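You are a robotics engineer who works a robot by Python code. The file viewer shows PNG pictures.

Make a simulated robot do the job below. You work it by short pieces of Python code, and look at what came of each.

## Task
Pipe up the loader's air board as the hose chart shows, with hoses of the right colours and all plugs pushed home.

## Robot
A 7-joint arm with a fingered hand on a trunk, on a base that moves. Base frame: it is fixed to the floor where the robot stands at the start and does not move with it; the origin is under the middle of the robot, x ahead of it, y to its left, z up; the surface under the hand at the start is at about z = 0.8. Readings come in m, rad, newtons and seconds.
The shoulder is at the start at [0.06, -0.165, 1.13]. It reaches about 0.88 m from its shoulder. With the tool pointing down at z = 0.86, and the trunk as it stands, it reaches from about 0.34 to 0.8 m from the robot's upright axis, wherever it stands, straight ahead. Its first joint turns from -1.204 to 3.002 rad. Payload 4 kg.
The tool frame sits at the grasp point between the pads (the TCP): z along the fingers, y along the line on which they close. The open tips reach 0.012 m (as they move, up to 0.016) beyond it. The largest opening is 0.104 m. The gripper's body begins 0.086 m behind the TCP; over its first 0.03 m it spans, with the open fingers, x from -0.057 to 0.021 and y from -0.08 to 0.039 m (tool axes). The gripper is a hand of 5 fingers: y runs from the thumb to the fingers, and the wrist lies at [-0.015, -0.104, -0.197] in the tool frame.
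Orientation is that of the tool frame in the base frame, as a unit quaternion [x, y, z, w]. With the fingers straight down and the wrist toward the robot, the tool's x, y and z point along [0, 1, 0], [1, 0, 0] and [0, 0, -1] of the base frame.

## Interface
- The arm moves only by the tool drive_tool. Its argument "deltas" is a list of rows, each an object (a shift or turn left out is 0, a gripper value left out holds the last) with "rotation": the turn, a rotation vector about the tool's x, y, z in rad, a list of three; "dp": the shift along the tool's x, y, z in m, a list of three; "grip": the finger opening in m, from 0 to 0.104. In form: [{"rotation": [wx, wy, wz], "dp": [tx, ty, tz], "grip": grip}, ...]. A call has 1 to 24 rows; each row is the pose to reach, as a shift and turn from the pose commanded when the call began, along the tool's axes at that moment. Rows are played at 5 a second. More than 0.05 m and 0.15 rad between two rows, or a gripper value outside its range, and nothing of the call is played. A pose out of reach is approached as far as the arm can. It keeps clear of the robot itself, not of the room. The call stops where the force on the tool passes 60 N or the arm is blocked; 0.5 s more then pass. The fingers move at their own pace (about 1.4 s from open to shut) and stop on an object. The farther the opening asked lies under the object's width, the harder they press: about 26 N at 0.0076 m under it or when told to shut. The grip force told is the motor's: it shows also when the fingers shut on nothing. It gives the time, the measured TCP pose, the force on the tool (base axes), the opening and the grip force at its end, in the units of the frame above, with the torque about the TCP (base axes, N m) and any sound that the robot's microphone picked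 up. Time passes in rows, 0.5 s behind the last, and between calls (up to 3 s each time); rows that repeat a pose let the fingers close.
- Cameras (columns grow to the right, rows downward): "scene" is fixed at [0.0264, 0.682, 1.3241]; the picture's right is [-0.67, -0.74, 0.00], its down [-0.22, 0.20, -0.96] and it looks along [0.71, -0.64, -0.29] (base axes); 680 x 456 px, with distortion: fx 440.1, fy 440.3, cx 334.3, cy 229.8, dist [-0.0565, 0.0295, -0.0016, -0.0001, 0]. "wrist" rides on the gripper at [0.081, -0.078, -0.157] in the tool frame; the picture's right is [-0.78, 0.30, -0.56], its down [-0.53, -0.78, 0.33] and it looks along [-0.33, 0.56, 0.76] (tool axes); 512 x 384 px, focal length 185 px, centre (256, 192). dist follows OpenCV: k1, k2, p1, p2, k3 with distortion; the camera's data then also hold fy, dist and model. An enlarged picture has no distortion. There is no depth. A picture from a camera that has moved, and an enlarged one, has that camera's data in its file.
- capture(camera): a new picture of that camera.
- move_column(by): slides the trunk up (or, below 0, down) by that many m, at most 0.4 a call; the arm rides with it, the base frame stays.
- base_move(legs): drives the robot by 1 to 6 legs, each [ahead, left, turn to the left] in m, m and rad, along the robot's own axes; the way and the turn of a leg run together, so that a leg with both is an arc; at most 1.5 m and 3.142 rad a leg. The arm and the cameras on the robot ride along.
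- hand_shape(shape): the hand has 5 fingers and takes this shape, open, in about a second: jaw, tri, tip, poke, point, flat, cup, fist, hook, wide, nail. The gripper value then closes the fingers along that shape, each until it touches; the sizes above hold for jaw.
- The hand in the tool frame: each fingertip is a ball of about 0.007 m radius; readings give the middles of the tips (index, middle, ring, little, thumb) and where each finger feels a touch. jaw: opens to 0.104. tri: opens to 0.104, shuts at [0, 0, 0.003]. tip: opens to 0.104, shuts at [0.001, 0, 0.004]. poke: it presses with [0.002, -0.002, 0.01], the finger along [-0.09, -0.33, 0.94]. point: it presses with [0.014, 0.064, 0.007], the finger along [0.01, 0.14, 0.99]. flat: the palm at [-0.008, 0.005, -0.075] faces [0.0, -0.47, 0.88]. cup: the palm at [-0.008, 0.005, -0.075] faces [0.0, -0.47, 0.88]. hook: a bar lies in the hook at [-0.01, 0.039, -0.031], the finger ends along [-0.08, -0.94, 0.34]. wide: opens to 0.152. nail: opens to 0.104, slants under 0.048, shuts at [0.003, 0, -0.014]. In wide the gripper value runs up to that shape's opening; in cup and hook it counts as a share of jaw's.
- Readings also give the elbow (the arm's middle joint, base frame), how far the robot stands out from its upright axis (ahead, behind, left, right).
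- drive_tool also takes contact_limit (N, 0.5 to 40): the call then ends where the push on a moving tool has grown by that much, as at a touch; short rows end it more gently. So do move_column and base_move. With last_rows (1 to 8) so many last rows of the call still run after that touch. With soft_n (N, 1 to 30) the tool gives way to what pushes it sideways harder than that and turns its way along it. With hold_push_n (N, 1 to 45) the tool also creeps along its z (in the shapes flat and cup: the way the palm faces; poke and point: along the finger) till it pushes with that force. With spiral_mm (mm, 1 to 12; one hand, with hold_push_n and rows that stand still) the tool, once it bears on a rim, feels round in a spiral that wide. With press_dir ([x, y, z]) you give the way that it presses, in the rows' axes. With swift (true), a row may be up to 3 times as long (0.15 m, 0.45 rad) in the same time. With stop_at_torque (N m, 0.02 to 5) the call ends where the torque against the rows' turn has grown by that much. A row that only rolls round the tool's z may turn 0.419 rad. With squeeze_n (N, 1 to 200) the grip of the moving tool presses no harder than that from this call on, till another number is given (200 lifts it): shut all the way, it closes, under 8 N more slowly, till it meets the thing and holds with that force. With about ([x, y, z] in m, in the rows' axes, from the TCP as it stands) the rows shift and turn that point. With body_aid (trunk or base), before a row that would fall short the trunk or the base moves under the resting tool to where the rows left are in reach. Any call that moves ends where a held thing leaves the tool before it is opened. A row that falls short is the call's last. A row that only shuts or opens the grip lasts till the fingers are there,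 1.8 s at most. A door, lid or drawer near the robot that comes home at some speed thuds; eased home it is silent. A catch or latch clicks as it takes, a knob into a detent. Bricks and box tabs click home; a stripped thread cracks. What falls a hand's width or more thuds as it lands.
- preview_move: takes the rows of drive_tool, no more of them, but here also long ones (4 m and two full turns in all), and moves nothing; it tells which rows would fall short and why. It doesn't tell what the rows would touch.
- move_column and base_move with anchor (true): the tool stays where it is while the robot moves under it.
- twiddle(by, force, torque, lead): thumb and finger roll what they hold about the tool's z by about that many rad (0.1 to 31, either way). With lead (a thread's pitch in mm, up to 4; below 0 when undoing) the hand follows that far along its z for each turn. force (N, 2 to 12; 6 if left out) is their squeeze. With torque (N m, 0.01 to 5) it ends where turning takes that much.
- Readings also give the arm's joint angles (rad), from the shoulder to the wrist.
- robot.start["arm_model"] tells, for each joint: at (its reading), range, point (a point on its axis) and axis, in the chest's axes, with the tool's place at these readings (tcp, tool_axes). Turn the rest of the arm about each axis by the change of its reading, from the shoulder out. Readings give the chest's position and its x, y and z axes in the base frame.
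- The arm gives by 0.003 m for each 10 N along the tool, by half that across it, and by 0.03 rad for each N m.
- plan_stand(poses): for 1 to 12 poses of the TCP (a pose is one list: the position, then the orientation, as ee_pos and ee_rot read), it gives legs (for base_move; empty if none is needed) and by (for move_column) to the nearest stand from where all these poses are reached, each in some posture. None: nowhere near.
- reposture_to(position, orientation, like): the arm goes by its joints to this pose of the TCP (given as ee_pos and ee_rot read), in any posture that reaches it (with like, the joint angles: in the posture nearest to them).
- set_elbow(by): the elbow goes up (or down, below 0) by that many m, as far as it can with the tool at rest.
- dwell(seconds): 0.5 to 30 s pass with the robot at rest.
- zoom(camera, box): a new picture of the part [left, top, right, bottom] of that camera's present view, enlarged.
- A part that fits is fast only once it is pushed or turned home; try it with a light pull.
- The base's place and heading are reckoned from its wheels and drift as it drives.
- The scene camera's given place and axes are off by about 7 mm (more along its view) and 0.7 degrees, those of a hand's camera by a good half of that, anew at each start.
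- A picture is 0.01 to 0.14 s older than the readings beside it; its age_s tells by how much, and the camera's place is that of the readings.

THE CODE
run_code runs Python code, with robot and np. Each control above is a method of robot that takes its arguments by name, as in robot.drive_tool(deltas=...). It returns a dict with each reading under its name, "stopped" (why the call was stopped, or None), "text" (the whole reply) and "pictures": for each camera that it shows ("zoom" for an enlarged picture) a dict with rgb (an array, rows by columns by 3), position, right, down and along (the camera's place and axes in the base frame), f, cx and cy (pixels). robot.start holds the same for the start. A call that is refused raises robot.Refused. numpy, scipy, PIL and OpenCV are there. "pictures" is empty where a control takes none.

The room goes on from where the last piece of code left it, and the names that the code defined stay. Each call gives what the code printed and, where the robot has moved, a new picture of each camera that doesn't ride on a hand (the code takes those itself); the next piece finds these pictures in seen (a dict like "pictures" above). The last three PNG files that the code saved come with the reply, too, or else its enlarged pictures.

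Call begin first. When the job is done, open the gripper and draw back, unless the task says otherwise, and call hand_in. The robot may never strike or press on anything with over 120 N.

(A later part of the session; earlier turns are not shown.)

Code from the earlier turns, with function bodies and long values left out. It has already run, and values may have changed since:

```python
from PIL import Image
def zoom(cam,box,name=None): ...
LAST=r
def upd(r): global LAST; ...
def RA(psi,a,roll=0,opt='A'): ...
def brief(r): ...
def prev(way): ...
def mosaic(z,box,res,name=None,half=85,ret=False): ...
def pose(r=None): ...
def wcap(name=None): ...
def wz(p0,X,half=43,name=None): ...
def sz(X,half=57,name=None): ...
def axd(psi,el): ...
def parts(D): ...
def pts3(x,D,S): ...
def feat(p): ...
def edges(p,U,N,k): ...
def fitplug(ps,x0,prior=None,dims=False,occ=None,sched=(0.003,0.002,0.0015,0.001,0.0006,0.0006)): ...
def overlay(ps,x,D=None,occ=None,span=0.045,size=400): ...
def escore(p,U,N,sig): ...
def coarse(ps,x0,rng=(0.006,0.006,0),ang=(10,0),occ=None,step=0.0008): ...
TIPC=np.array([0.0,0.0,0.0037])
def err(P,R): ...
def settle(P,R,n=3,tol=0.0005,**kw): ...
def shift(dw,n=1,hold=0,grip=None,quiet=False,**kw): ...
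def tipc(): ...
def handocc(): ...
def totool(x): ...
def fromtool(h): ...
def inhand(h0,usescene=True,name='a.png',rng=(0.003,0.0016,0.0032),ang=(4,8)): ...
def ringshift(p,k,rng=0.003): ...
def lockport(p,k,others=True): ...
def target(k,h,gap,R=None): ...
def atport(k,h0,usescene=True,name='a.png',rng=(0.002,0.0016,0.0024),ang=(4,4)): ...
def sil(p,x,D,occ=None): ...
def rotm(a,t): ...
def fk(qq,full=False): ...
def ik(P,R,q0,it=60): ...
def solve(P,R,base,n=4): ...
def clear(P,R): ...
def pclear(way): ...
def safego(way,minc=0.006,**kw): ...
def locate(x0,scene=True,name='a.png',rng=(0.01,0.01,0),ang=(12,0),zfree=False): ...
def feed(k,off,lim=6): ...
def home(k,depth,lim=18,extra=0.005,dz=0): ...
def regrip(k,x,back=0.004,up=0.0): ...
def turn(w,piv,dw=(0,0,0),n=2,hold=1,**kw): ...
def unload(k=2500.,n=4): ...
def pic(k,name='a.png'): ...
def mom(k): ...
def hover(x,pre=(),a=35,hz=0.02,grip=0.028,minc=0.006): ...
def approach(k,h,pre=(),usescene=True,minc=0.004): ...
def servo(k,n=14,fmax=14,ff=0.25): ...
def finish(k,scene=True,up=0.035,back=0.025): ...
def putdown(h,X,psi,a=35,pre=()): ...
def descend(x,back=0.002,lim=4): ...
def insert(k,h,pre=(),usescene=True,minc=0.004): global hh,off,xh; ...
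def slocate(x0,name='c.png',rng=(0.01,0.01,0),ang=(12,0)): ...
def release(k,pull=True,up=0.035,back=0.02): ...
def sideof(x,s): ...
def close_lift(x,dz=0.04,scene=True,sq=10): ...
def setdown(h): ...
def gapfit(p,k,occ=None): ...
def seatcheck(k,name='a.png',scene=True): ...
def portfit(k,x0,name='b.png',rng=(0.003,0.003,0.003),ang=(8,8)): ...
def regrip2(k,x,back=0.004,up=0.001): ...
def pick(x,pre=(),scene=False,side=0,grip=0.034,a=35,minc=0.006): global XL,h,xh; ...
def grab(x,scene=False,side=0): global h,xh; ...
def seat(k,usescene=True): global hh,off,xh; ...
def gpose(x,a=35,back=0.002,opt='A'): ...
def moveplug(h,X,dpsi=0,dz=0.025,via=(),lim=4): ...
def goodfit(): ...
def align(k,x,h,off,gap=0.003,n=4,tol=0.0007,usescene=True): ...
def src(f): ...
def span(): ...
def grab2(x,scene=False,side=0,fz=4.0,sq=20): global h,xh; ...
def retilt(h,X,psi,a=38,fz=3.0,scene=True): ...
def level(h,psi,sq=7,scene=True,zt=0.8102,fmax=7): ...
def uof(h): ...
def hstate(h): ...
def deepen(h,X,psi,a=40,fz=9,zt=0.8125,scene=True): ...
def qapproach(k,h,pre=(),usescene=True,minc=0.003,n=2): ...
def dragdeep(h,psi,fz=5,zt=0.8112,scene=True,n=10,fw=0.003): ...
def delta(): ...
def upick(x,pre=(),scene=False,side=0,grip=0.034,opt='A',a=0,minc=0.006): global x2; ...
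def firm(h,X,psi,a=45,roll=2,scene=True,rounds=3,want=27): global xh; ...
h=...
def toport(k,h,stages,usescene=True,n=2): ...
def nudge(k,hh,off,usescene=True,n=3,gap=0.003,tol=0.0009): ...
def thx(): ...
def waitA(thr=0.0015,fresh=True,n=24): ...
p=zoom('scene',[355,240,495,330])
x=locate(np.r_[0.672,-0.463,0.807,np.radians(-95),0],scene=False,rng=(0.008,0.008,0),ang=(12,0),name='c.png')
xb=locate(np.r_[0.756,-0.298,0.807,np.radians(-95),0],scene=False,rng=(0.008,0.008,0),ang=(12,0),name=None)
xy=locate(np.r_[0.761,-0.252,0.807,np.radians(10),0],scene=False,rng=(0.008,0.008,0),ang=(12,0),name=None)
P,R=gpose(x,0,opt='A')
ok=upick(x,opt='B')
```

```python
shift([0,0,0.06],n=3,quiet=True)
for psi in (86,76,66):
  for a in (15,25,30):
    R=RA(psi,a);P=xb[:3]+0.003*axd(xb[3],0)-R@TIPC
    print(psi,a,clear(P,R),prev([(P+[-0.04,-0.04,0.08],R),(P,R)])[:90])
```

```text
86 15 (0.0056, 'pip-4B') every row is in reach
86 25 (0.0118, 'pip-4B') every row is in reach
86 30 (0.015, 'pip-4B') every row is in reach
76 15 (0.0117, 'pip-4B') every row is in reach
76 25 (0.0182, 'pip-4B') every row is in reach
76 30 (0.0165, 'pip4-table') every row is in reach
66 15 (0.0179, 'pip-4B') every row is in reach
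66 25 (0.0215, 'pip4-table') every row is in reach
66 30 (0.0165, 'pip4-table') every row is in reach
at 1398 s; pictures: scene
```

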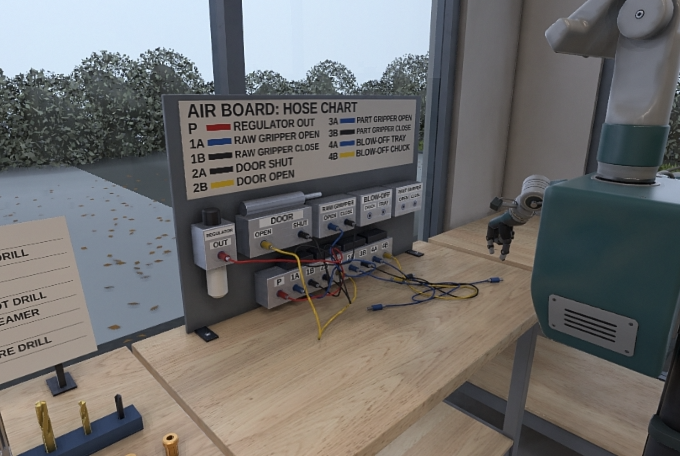

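```python
R=RA(80,20);P=xb[:3]+0.003*axd(xb[3],0)-R@TIPC
r=safego([(np.array([0.68,-0.38,0.92]),RA(70,15)),(P+[-0.015,-0.025,0.06],R),(P+[0,-0.003,0.028],R)],grip=0.031,contact_limit=8)
upd(robot.dwell(seconds=0.5))
xb=locate(xb,scene=False,rng=(0.008,0.008,0),ang=(12,0),name='b.png')
p0=wcap();wz(p0,xb[:3],75,name='a.png')
p=sz(xb[:3],40,name='c.png')
```

```text
clear (0.0192, 'pip-4B')
t 1408.8 pos [0.7555, -0.3048, 0.8377] F [0.8, -0.2, -0.3] T [0.0, -0.02, 0.02] w 0.0311 gf 0.0 q [1.538, 1.122, -1.922, 1.511, -1.773, 0.48, -2.311]  
plug [ 0.7606 -0.2926  0.8069] [-95.1086   0.7033] [(39, 51)]
at 1409 s; pictures: scene, b.png, a.png, c.png
```

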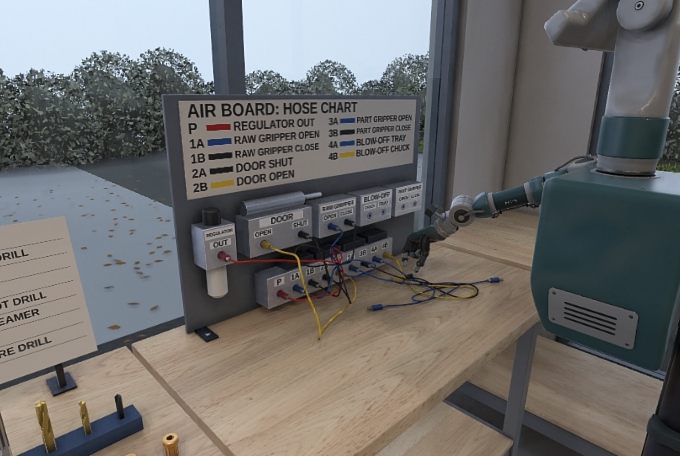

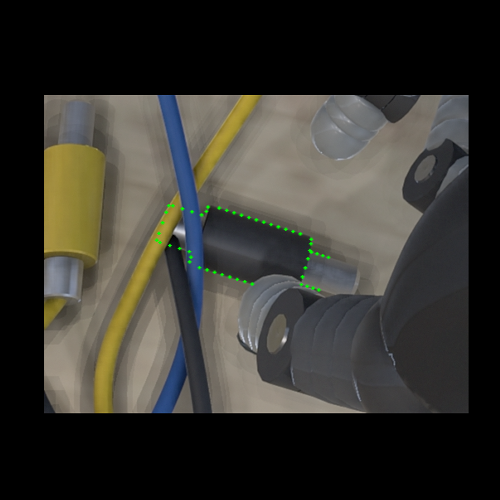

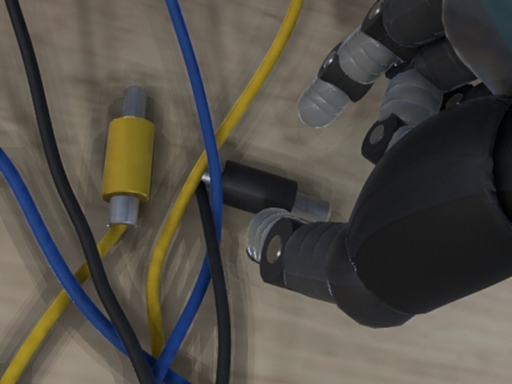

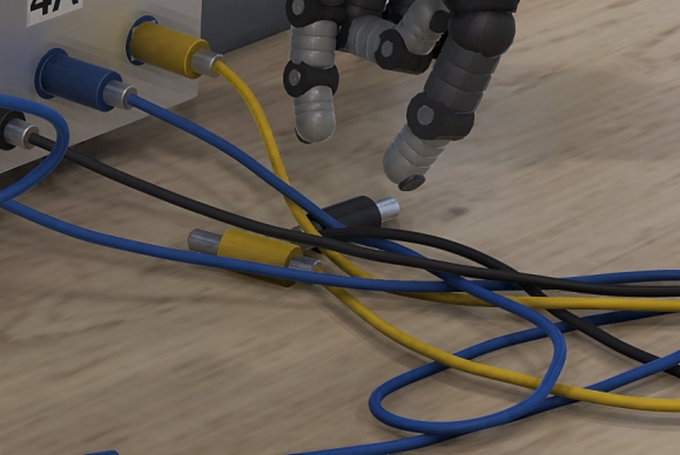

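```python
e=descend(xb,back=-0.003)
if abs(e[2])<0.004:
    xh,h=close_lift(xb,dz=0.012,scene=False);upd(robot.drive_tool(deltas=[{'grip':0.0}]*2,squeeze_n=18));hstate(h)
    r=moveplug(h,np.array([0.72,-0.36]),dpsi=0,dz=0.012)
    print(LAST['grip_force'],delta())
    p0=wcap();Image.fromarray(p0['rgb']).resize((1024,768)).save('b.png')
    p=zoom('scene',[355,240,505,330]);Image.fromarray(p['rgb']).resize((1360,912),Image.LANCZOS).save('c.png')
```

```text
t 1412.5 pos [0.758, -0.3006, 0.8117] F [-0.51, -1.04, 3.03] T [0.0, 0.0, 0.04] w 0.0319 gf 0.0 q [1.482, 1.093, -1.925, 1.48, -1.817, 0.428, -2.271] STOP stopped in row 6: the force on the tool changed by as much as was asked; the commanded pose now lies on the row's line, as far along as the tool got
   > stopped in row 6: the force on the tool changed by as much as was asked; the commanded pose now lies on the row's line, as far along as the tool got
tip-target along,left,up [0.2 2.9 1.3] [-0.51, -1.04, 3.03] 0.0319 None
t 1415.3 pos [0.7579, -0.3007, 0.8116] F [0.02, 0.01, 0.01] T [0.02, -0.02, -0.01] w 0.0111 gf 4.0 q [1.482, 1.093, -1.925, 1.48, -1.82, 0.428, -2.269]  
   > touch: [[0.0014, 0.0065, 0.0041], -, -, -, [0.0013, -0.0089, 0.0031]]
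t 1417.7 pos [0.7579, -0.3002, 0.8249] F [0.3, -0.4, 0.1] T [-0.01, -0.01, 0.0] w 0.0098 gf 4.7 q [1.503, 1.107, -1.916, 1.501, -1.812, 0.456, -2.276]  
   > touch: [[0.0011, 0.0059, 0.0042], -, -, -, [0.0021, -0.0077, 0.0031]]
[ 0.0008  0.011   0.0044 -0.0002 -0.0138  0.0035] span 0.02483646512690564
plug [ 0.7612 -0.2926  0.8187] [-98.8933   1.4289] tool [ 0.0016 -0.0024  0.0071] [-0.9314  0.0203 -0.3633] ym -0.0014 [(24, 32)]
offset 0.0032 span 0.0243 gf 7.7 reltilt -21.3 [[0.0, 0.0062, 0.0041], None, None, None, [0.0019, -0.0085, 0.0036]]
clear (0.0352, 'pip-4B')
t 1421.7 pos [0.7154, -0.3667, 0.826] F [-0.6, -0.4, 0.3] T [0.0, 0.03, 0.02] w 0.0098 gf 7.4 q [1.478, 1.274, -1.89, 1.522, -1.595, 0.436, -2.587]  
   > touch: [[0.0008, 0.0063, 0.0036], -, -, -, [0.0018, -0.0079, 0.0034]]
7.4 [0.2 0.6 0. ]
at 1422 s; pictures: scene, a.png, b.png, c.png
```

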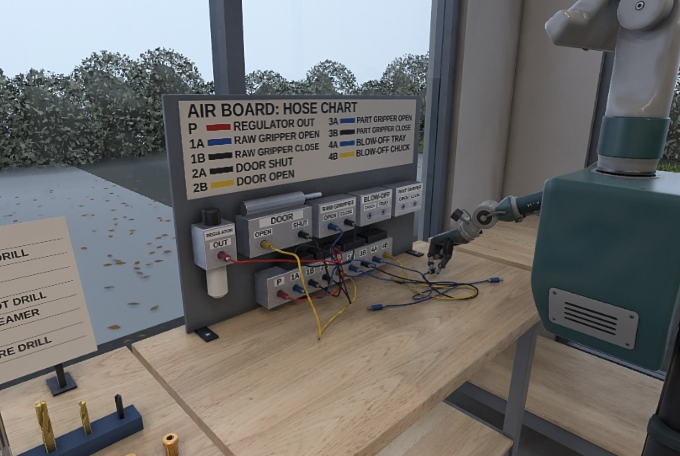

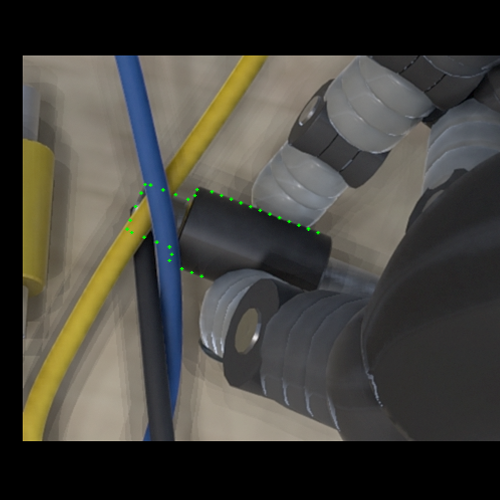

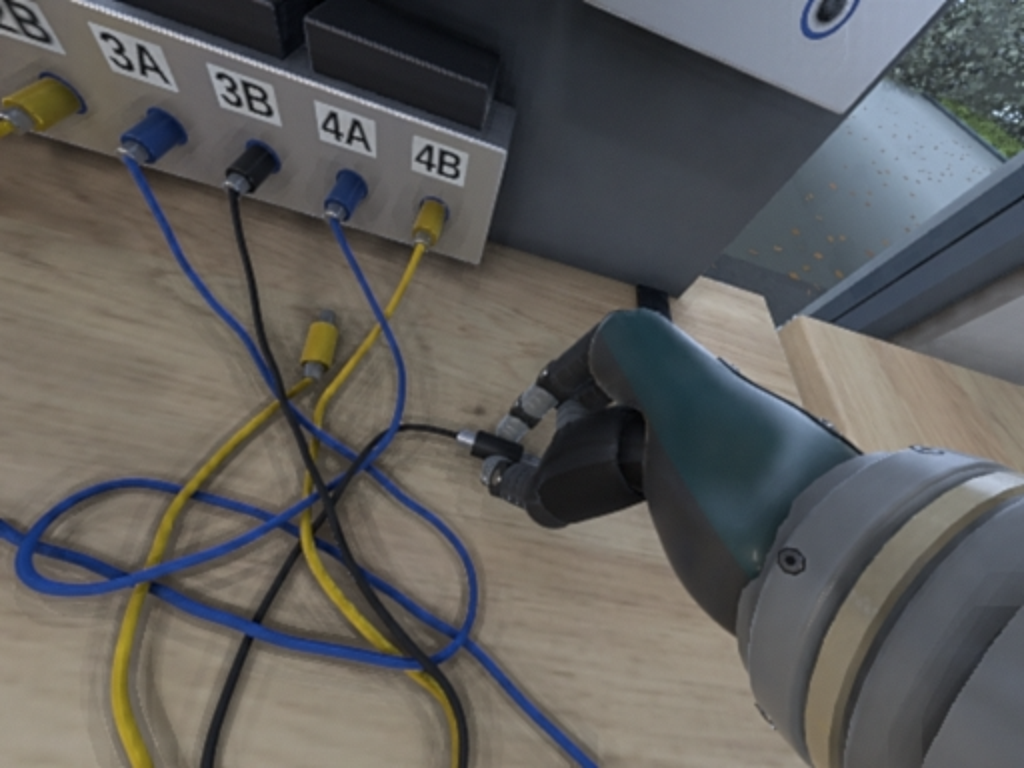

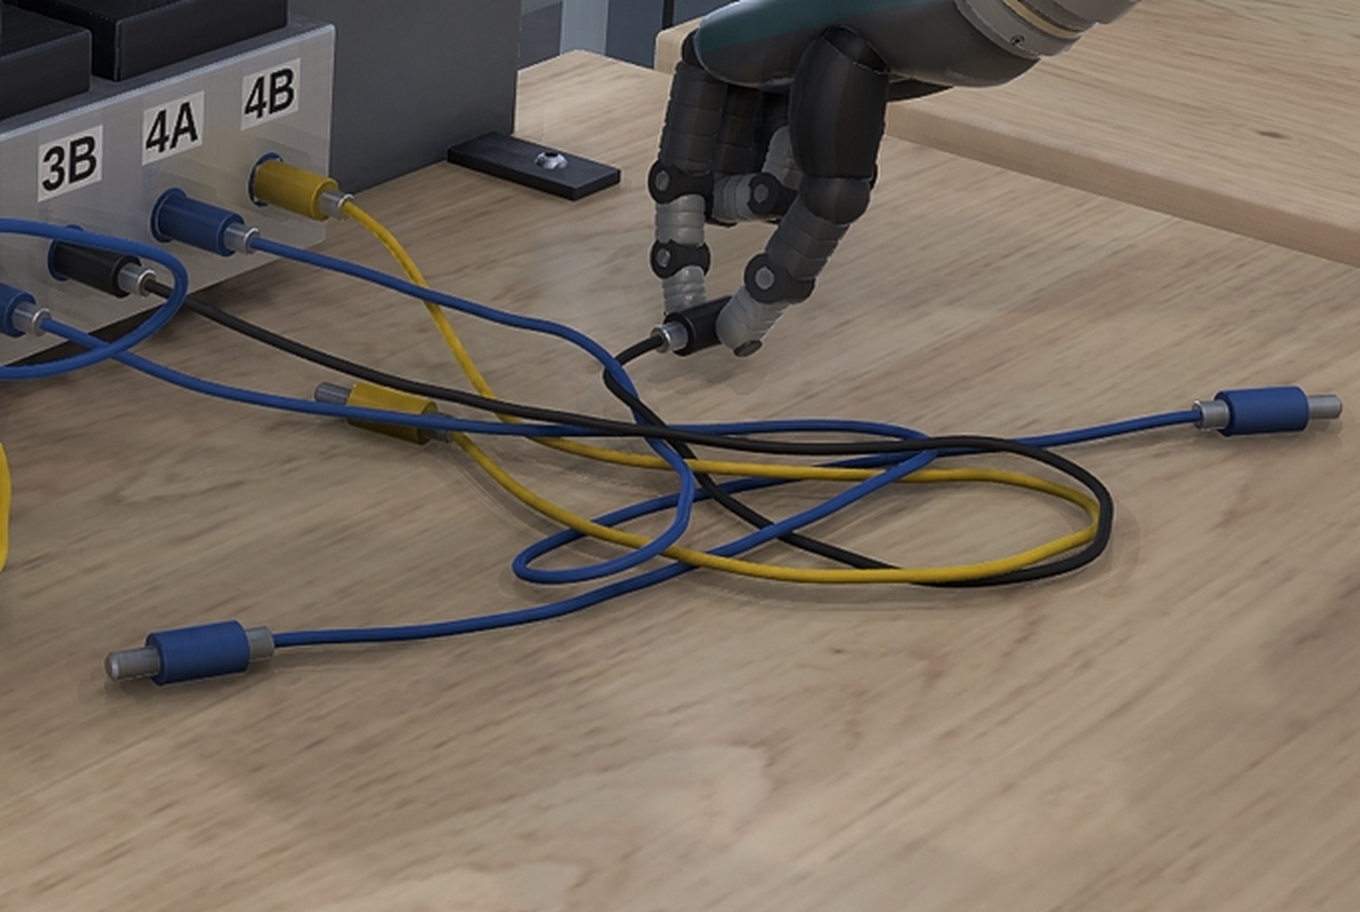

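```python
r=moveplug(h,np.array([0.675,-0.437]),dpsi=0,dz=0.012)
if r and not r['stopped']:
    xb=setdown(h)
shift([0,0,0.05],n=3,quiet=True)
r=safego([(np.array([0.62,-0.38,1.0]),RA(62,12))])
upd(robot.dwell(seconds=1.0))
mosaic(0.805,(0.50,0.86,-0.52,-0.02),0.0005,name='a.png');None
```

```text
clear (0.0411, 'pip4-table')
t 1426.8 pos [0.6705, -0.4439, 0.8234] F [1.2, 0.7, -0.2] T [0.02, 0.04, 0.01] w 0.0088 gf 8.2 q [0.801, 1.41, -1.119, 1.456, -1.384, 0.553, -2.997]  
   > touch: [[0.0006, 0.0059, 0.0043], -, -, -, [0.0014, -0.0081, 0.003]]
t 1430.9 pos [0.6706, -0.4434, 0.8118] F [0.5, 0.3, 1.5] T [0.02, 0.01, 0.01] w 0.0085 gf 10.8 q [0.41, 1.325, -0.637, 1.435, -1.511, 0.635, -2.991] STOP stopped in row 9: the force on the tool changed by as much as was asked; the commanded pose now lies on the row's line, as far along as the tool got
   > touch: [[0.0009, 0.0054, 0.0043], -, -, -, [-0.0005, -0.0085, 0.0028]]
   > stopped in row 9: the force on the tool changed by as much as was asked; the commanded pose now lies on the row's line, as far along as the tool got
plug [ 0.6759 -0.4287  0.8069] [-124.0531   -0.1251] [(36, 54)]
clear (0.1225, 'pip4-table')
t 1437.4 pos [0.6125, -0.3812, 0.9992] F [-0.4, 0.9, 0.9] T [-0.02, 0.02, -0.01] w 0.0359 gf 0.0 q [0.55, 1.656, -0.485, 2.063, -1.939, 1.077, -2.019]
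at 1438 s; pictures: scene, b.png, a.png
```

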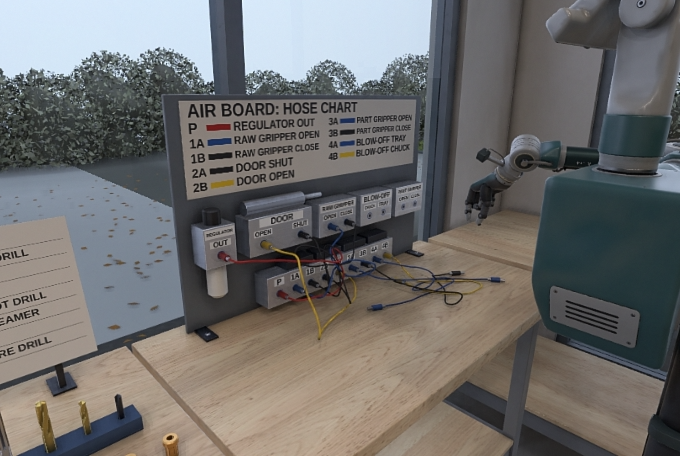

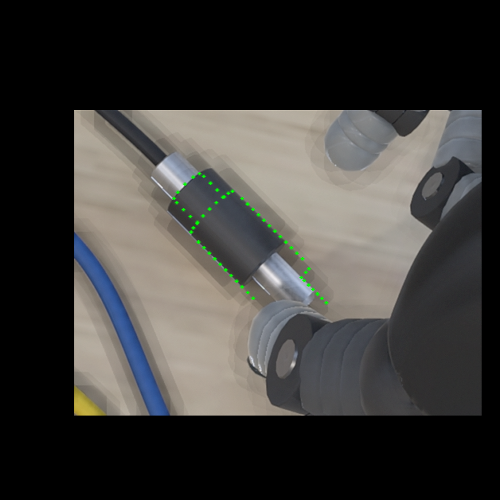

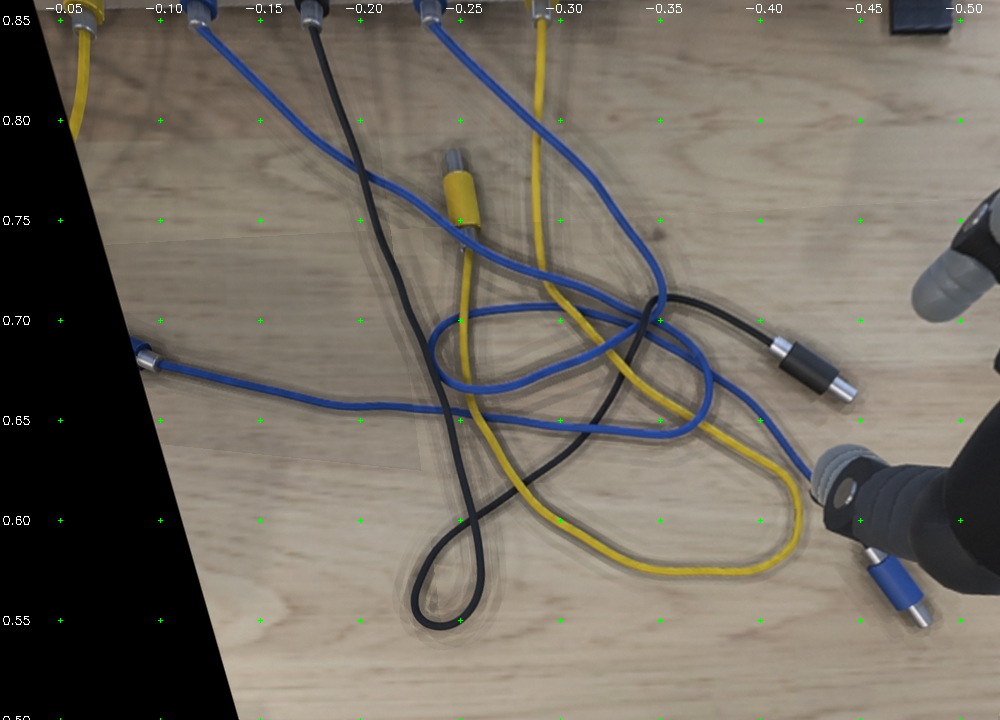

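```python
print(LAST.get('elbow'))
r=upd(robot.set_elbow(by=0.25));brief(r);print(LAST.get('elbow'))
xy=locate(np.r_[0.761,-0.25,0.807,np.radians(8),0],scene=False,rng=(0.008,0.008,0),ang=(12,0),name='c.png')
for a in (0,3,5,8):
    P,R=gpose(xy,a);print('yellow A',a,clear(P,R),clear(P+[0,0,0.03],R),clear(P+[0,0,0.06],R))
```

```text
[0.1925, -0.4943, 1.1823]
t 1440.7 pos [0.613, -0.3814, 0.9997] F [0.8, -0.4, 0.7] T [0.0, -0.01, 0.01] w 0.0359 gf 0.0 q [-0.204, 2.513, -0.394, 2.058, -1.759, 0.164, -1.604]  
[0.2654, -0.3627, 1.4172]
plug [ 0.7595 -0.2492  0.807 ] [10.2955  0.2706] [(69, 71)]
yellow A 0 (0.003, 'cam-face') (0.003, 'cam-face') (0.003, 'cam-face')
yellow A 3 (0.0114, 'cam-face') (0.0114, 'cam-face') (0.0114, 'cam-face')
yellow A 5 (0.0143, 'cam-RC') (0.0138, 'cam-RC') (0.0172, 'cam-face')
yellow A 8 (0.0147, 'cam-RC') (0.0163, 'cam-RC') (0.0259, 'cam-face')
at 1441 s; pictures: scene, c.png
```

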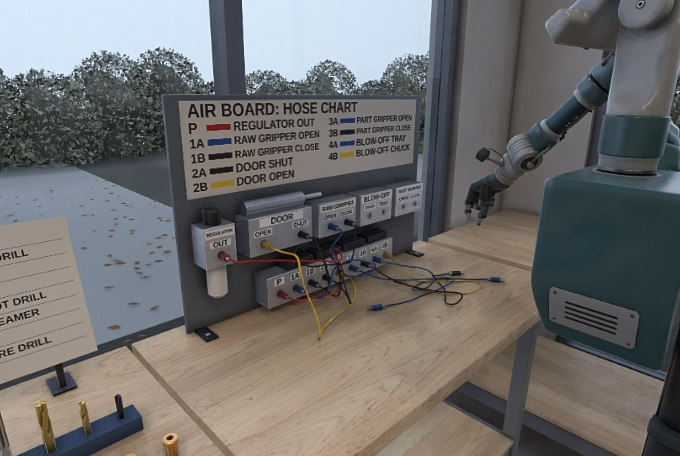

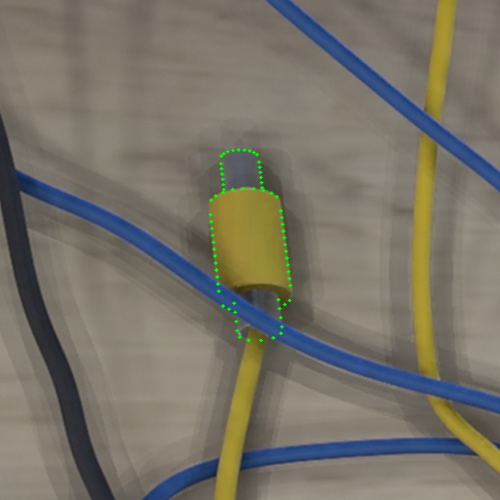

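```python
r=safego([(np.array([0.56,-0.38,1.07]),RA(30,15))])
print(LAST['joint angles'],LAST['elbow'])
try:
    r=upd(robot.reposture_to(position=LAST['ee_pos'],orientation=LAST['ee_rot'],like=[2.25,1.4,-2.1,2.1,-2.0,1.5,-1.2]));brief(r);print(LAST['elbow'])
except robot.Refused as e: print(e)
```

```text
clear (0.2122, 'pip-face')
t 1442.3 pos [0.5547, -0.382, 1.0704] F [-0.2, -0.5, -0.5] T [0.01, 0.02, 0.0] w 0.0359 gf 0.0 q [0.178, 2.4, -0.291, 2.262, -1.716, 0.85, -1.208]  
[0.178, 2.4, -0.291, 2.262, -1.716, 0.85, -1.208] [0.166, -0.3911, 1.401]
t 1447.0 pos [0.5544, -0.3814, 1.0706] F [0.4, 0.3, -0.5] T [-0.02, -0.02, 0.01] w 0.0359 gf 0.1 q [1.531, 1.595, -1.112, 2.246, -1.991, 1.717, -1.48]  
[0.1999, -0.4948, 1.1533]
at 1447 s; pictures: scene
```

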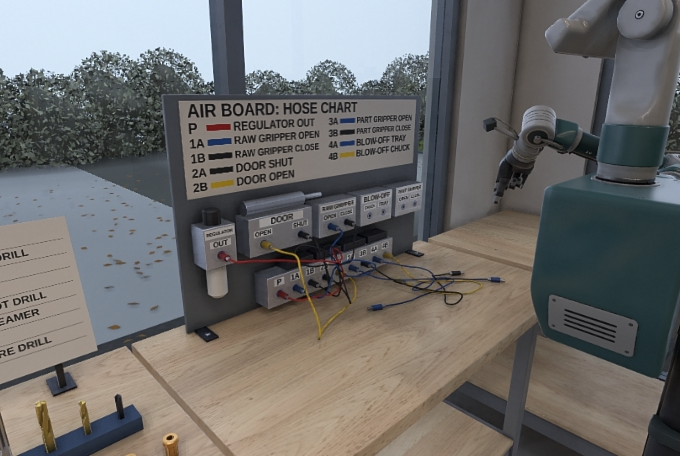

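```python
r=safego([(np.array([0.68,-0.26,0.97]),RA(10,8))]);print(LAST['elbow'])
if LAST['elbow'][2]<1.22:
    r=upd(robot.set_elbow(by=1.24-LAST['elbow'][2]));brief(r);print(LAST['elbow'])
P,R=gpose(xy,4,back=-0.001)
r=safego([(P+[-0.02,0,0.08],R),(P+[0,0,0.04],R)],grip=0.031,contact_limit=8)
upd(robot.dwell(seconds=0.5))
x2=locate(xy,scene=False,rng=(0.006,0.006,0),ang=(8,0),name='b.png')
p=sz(xy[:3]+[0,0,0.02],40,name='c.png')
```

```text
clear (0.1245, 'cam-face')
t 1449.0 pos [0.6752, -0.2624, 0.9688] F [-0.2, 0.0, -0.5] T [0.0, 0.0, -0.03] w 0.0359 gf 0.1 q [1.456, 0.902, -1.386, 1.871, -2.204, 2.023, -0.906]  
[0.4186, -0.4125, 1.1288]
t 1450.2 pos [0.6757, -0.2621, 0.9688] F [-0.2, -0.1, 0.1] T [-0.03, -0.02, 0.01] w 0.0359 gf 0.0 q [1.456, 0.902, -1.386, 1.871, -2.204, 2.023, -0.908]  
[0.4186, -0.4125, 1.1288]
clear (0.0113, 'cam-face')
t 1456.4 pos [0.7553, -0.2532, 0.8511] F [0.8, 1.5, 0.3] T [0.02, -0.02, 0.02] w 0.0307 gf 0.1 q [1.415, 0.674, -1.634, 1.424, -2.241, 1.714, -0.958]  
plug [ 0.7596 -0.2484  0.807 ] [10.1328 -1.1489] [(48, 55)]
at 1457 s; pictures: scene, b.png, c.png
```

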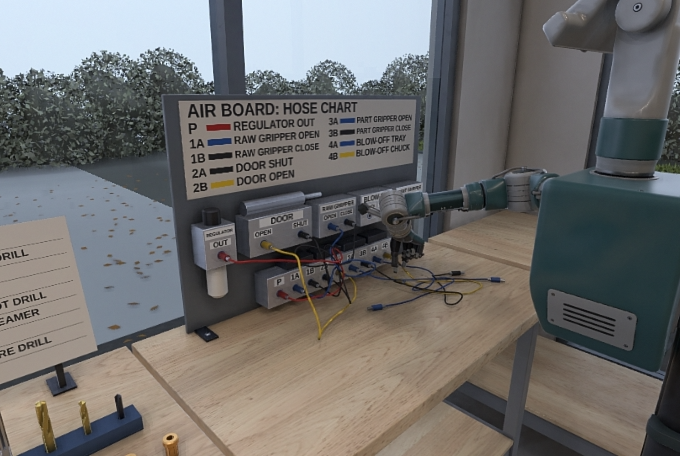

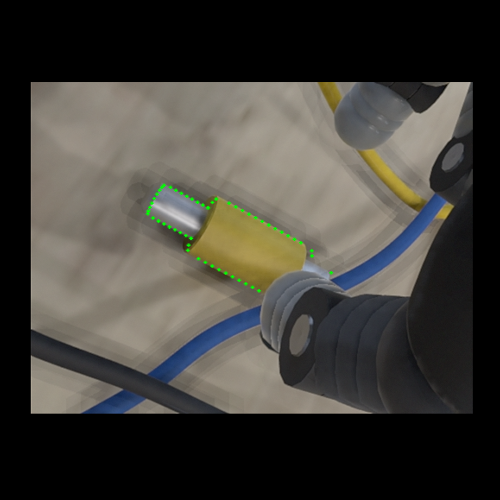

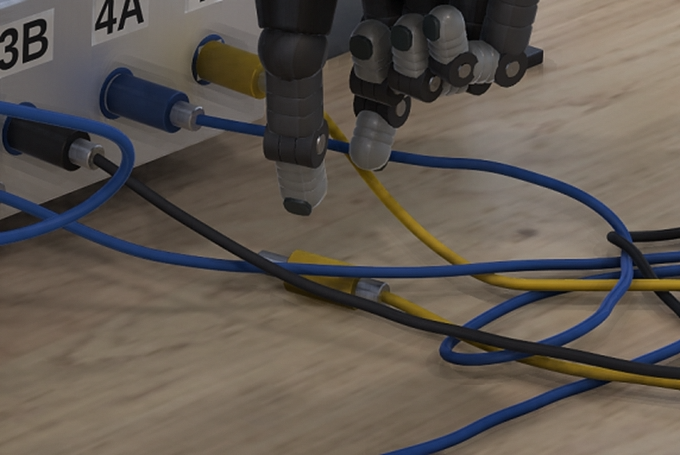

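```python
shift(x2[:3]+0.004*axd(x2[3],0)+[0,0,0.012]-tipc(),n=5,hold=1,quiet=True,contact_limit=4)
e=descend(x2,back=0.0)
p=sz(xy[:3]+[0,0,0.02],40,name='c.png')
p0=wcap();wz(p0,x2[:3],50,name='b.png')
if abs(e[2])<0.003:
    xh,h=close_lift(x2,dz=0.03,scene=False);upd(robot.drive_tool(deltas=[{'grip':0.0}]*2,squeeze_n=16));hstate(h);print(delta())
```

```text
t 1462.2 pos [0.7546, -0.2522, 0.8152] F [0.67, 1.32, 4.2] T [0.02, -0.03, -0.05] w 0.0304 gf 0.1 q [1.36, 0.658, -1.653, 1.393, -2.271, 1.656, -0.927] STOP stopped in row 6: the force on the tool changed by as much as was asked; the commanded pose now lies on the row's line, as far along as the tool got
   > stopped in row 6: the force on the tool changed by as much as was asked; the commanded pose now lies on the row's line, as far along as the tool got
tip-target along,left,up [-0.1 -0.5  4.5] [0.67, 1.32, 4.2] 0.0304 None
at 1462 s; pictures: scene, c.png, b.png
```

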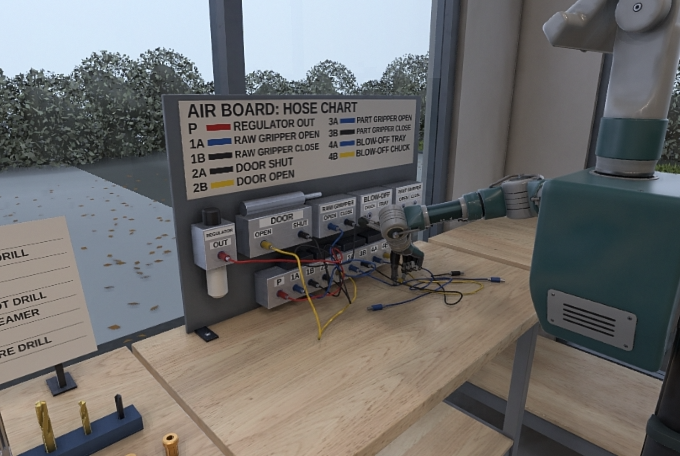

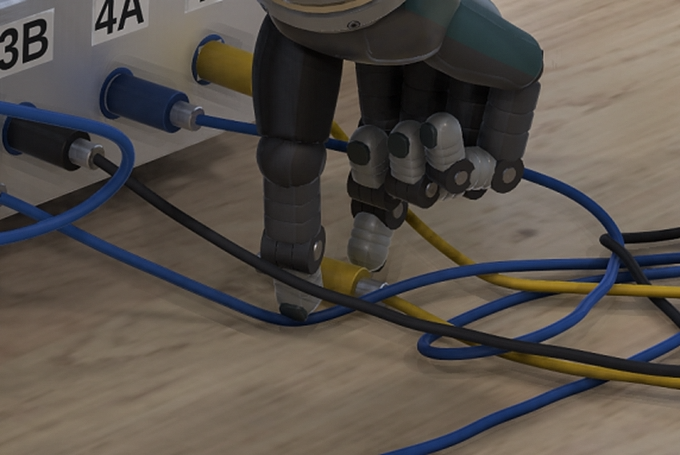

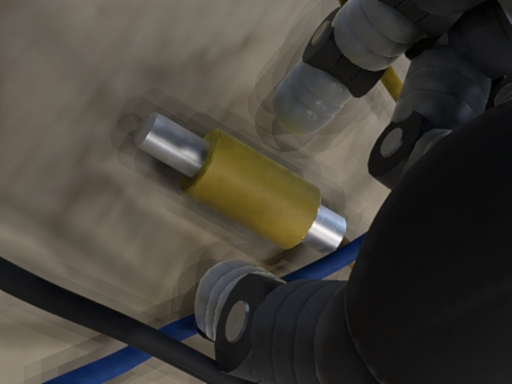

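```python
shift([0,0,0.035],n=4,hold=1,quiet=True)
R=RA(10,10);d=axd(x2[3],0)
Pf=x2[:3]+0.017*d-R@TIPC
r=safego([(Pf+[0,-0.002,0.04],R),(Pf+[0,-0.002,0.007],R),(Pf+[0,-0.002,0.007],R)],ds=0.008,contact_limit=4)
P,R=gpose(x2,4,back=0.0)
r=safego([(P+[0,0,0.006],R),(P+[0,0,0.006],R)],ds=0.005,dr=0.04,contact_limit=4)
p=sz(xy[:3]+[0,0,0.02],40,name='c.png')
x3=locate(x2,scene=False,rng=(0.006,0.006,0),ang=(8,0),name='b.png')
```

```text
clear (0.0124, 'cam-RC')
t 1465.9 pos [0.7701, -0.2514, 0.817] F [-0.5, -0.5, 1.1] T [-0.02, -0.06, 0.02] w 0.0288 gf 0.0 q [1.353, 0.67, -1.646, 1.405, -2.327, 1.593, -0.86]  
clear (0.0115, 'cam-RC')
t 1467.0 pos [0.7562, -0.2521, 0.8178] F [0.1, -0.1, -0.4] T [0.0, 0.0, 0.02] w 0.0289 gf 0.0 q [1.365, 0.656, -1.653, 1.389, -2.269, 1.662, -0.923]  
plug [ 0.7618 -0.2484  0.8071] [10.4653  0.4242] [(53, 55)]
at 1467 s; pictures: scene, c.png, b.png
```

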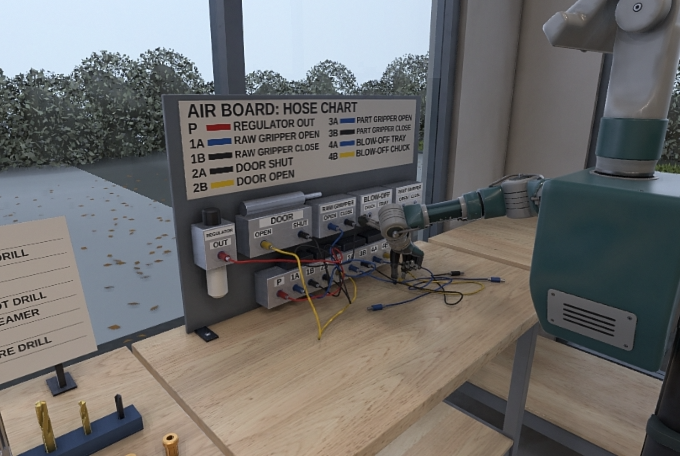

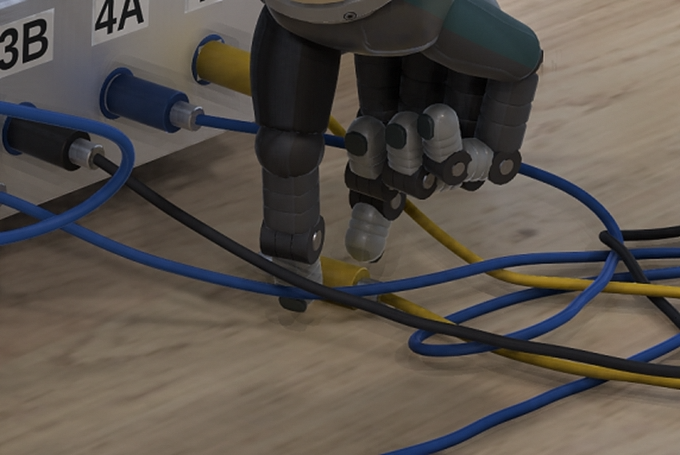

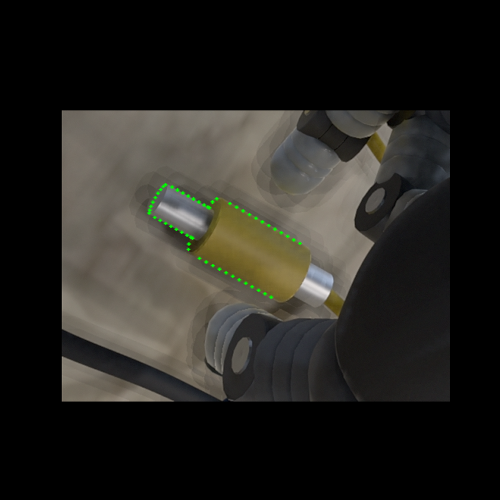

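```python
x2=x3
e=descend(x2,back=0.001)
if abs(e[2])<0.003:
    xh,h=close_lift(x2,dz=0.025,scene=False);upd(robot.drive_tool(deltas=[{'grip':0.0}]*2,squeeze_n=16));hstate(h);print(delta())
p=sz(xy[:3]+[0,0,0.02],50,name='c.png')
```

```text
tip-target along,left,up [-0.3 -1.3  3. ] [0.53, 0.29, 1.67] 0.0304 [None, None, None, None, [-0.0002, -0.0258, 0.0119]]
t 1472.0 pos [0.7579, -0.2533, 0.8125] F [0.03, -0.74, 3.41] T [-0.05, -0.04, 0.02] w 0.0083 gf 9.5 q [1.356, 0.648, -1.656, 1.37, -2.274, 1.653, -0.925]  
   > touch: [[0.002, 0.0089, 0.0061], -, -, -, [0.0006, -0.0063, 0.0033]]
t 1474.5 pos [0.7568, -0.2516, 0.8354] F [0.3, 0.0, -0.4] T [0.02, -0.01, 0.0] w 0.0083 gf 10.1 q [1.393, 0.66, -1.644, 1.401, -2.251, 1.691, -0.939]  
   > touch: [[0.0015, 0.0072, 0.0041], -, -, -, [-0.0011, -0.0068, 0.0029]]
[ 0.0018  0.0123  0.0046  0.0004 -0.0118  0.0033] span 0.024175607541486937
plug [ 0.7629 -0.249   0.8307] [11.015  10.2144] tool [0.0009 0.0009 0.0048] [ 0.9936 -0.017  -0.112 ] ym 0.0003 [(35, 43)]
offset -0.0009 span 0.0241 gf 15.9 reltilt -6.4 [[0.0038, 0.0082, 0.0042], None, None, None, [0.0001, -0.0059, 0.0024]]
[-0.1  0.9 -0.4]
at 1475 s; pictures: scene, a.png, c.png
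```

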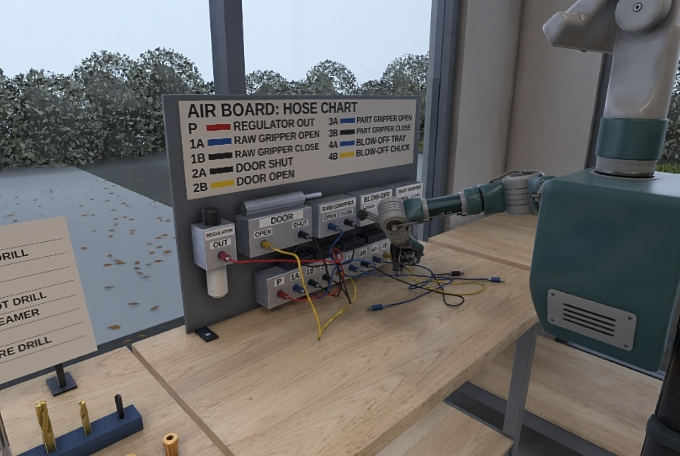

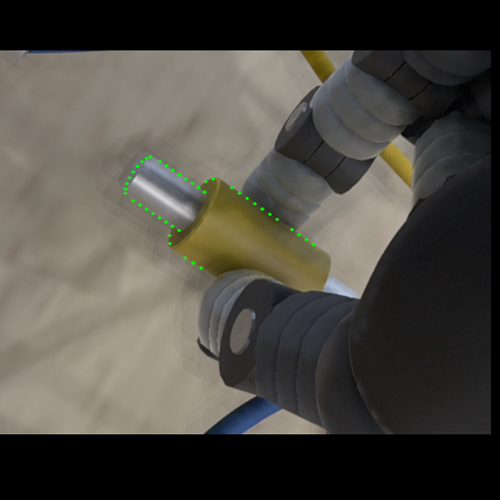

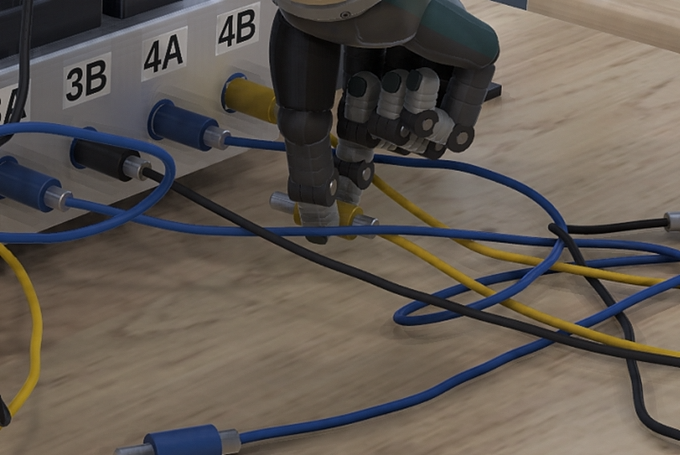

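```python
def stagego(stages,gmin=12):
    for st in stages:
        r=safego([st,st],ds=0.012,dr=0.08,minc=0.003,quiet=True)
        if r is None: return False
        r=shift([0,0,0],n=1,hold=1,quiet=True)
        print(pose()[0],r['mean force'],'gf',r['grip_force'],'delta',delta(),round(span(),4),'thx',thx())
        if r['stopped'] or r['grip_force']<gmin or np.linalg.norm(r['mean force'])>2.5: print('HALT');return False
    return True
okk=stagego([(np.array([0.755,-0.255,0.885]),RA(5,18)),(np.array([0.765,-0.34,0.885]),RA(0,25)),(np.array([0.78,-0.41,0.85]),RA(0,38))])
p=zoom('scene',[355,230,505,330]);Image.fromarray(p['rgb']).resize((1360,912),Image.LANCZOS).save('c.png')
p0=wcap();Image.fromarray(p0['rgb']).resize((1024,768)).save('b.png')
```

```text
clear (0.0224, 'cam-face')
[ 0.7559 -0.2562  0.8859] [-0.02, 0.31, -0.43] gf 16.0 delta [ 0.6  0.4 -0.3] 0.023 thx 0.0012
clear (0.0514, 'cam-face')
[ 0.764  -0.3399  0.8851] [0.23, 0.39, -0.11] gf 16.0 delta [ 0.3 -0.   0.1] 0.0236 thx 0.0028
clear (0.0485, 'pip4-table')
[ 0.7791 -0.4085  0.8489] [0.29, 0.49, -0.18] gf 16.0 delta [0.3 0.1 0.7] 0.0226 thx 0.0004
at 1483 s; pictures: scene, c.png, b.png
```

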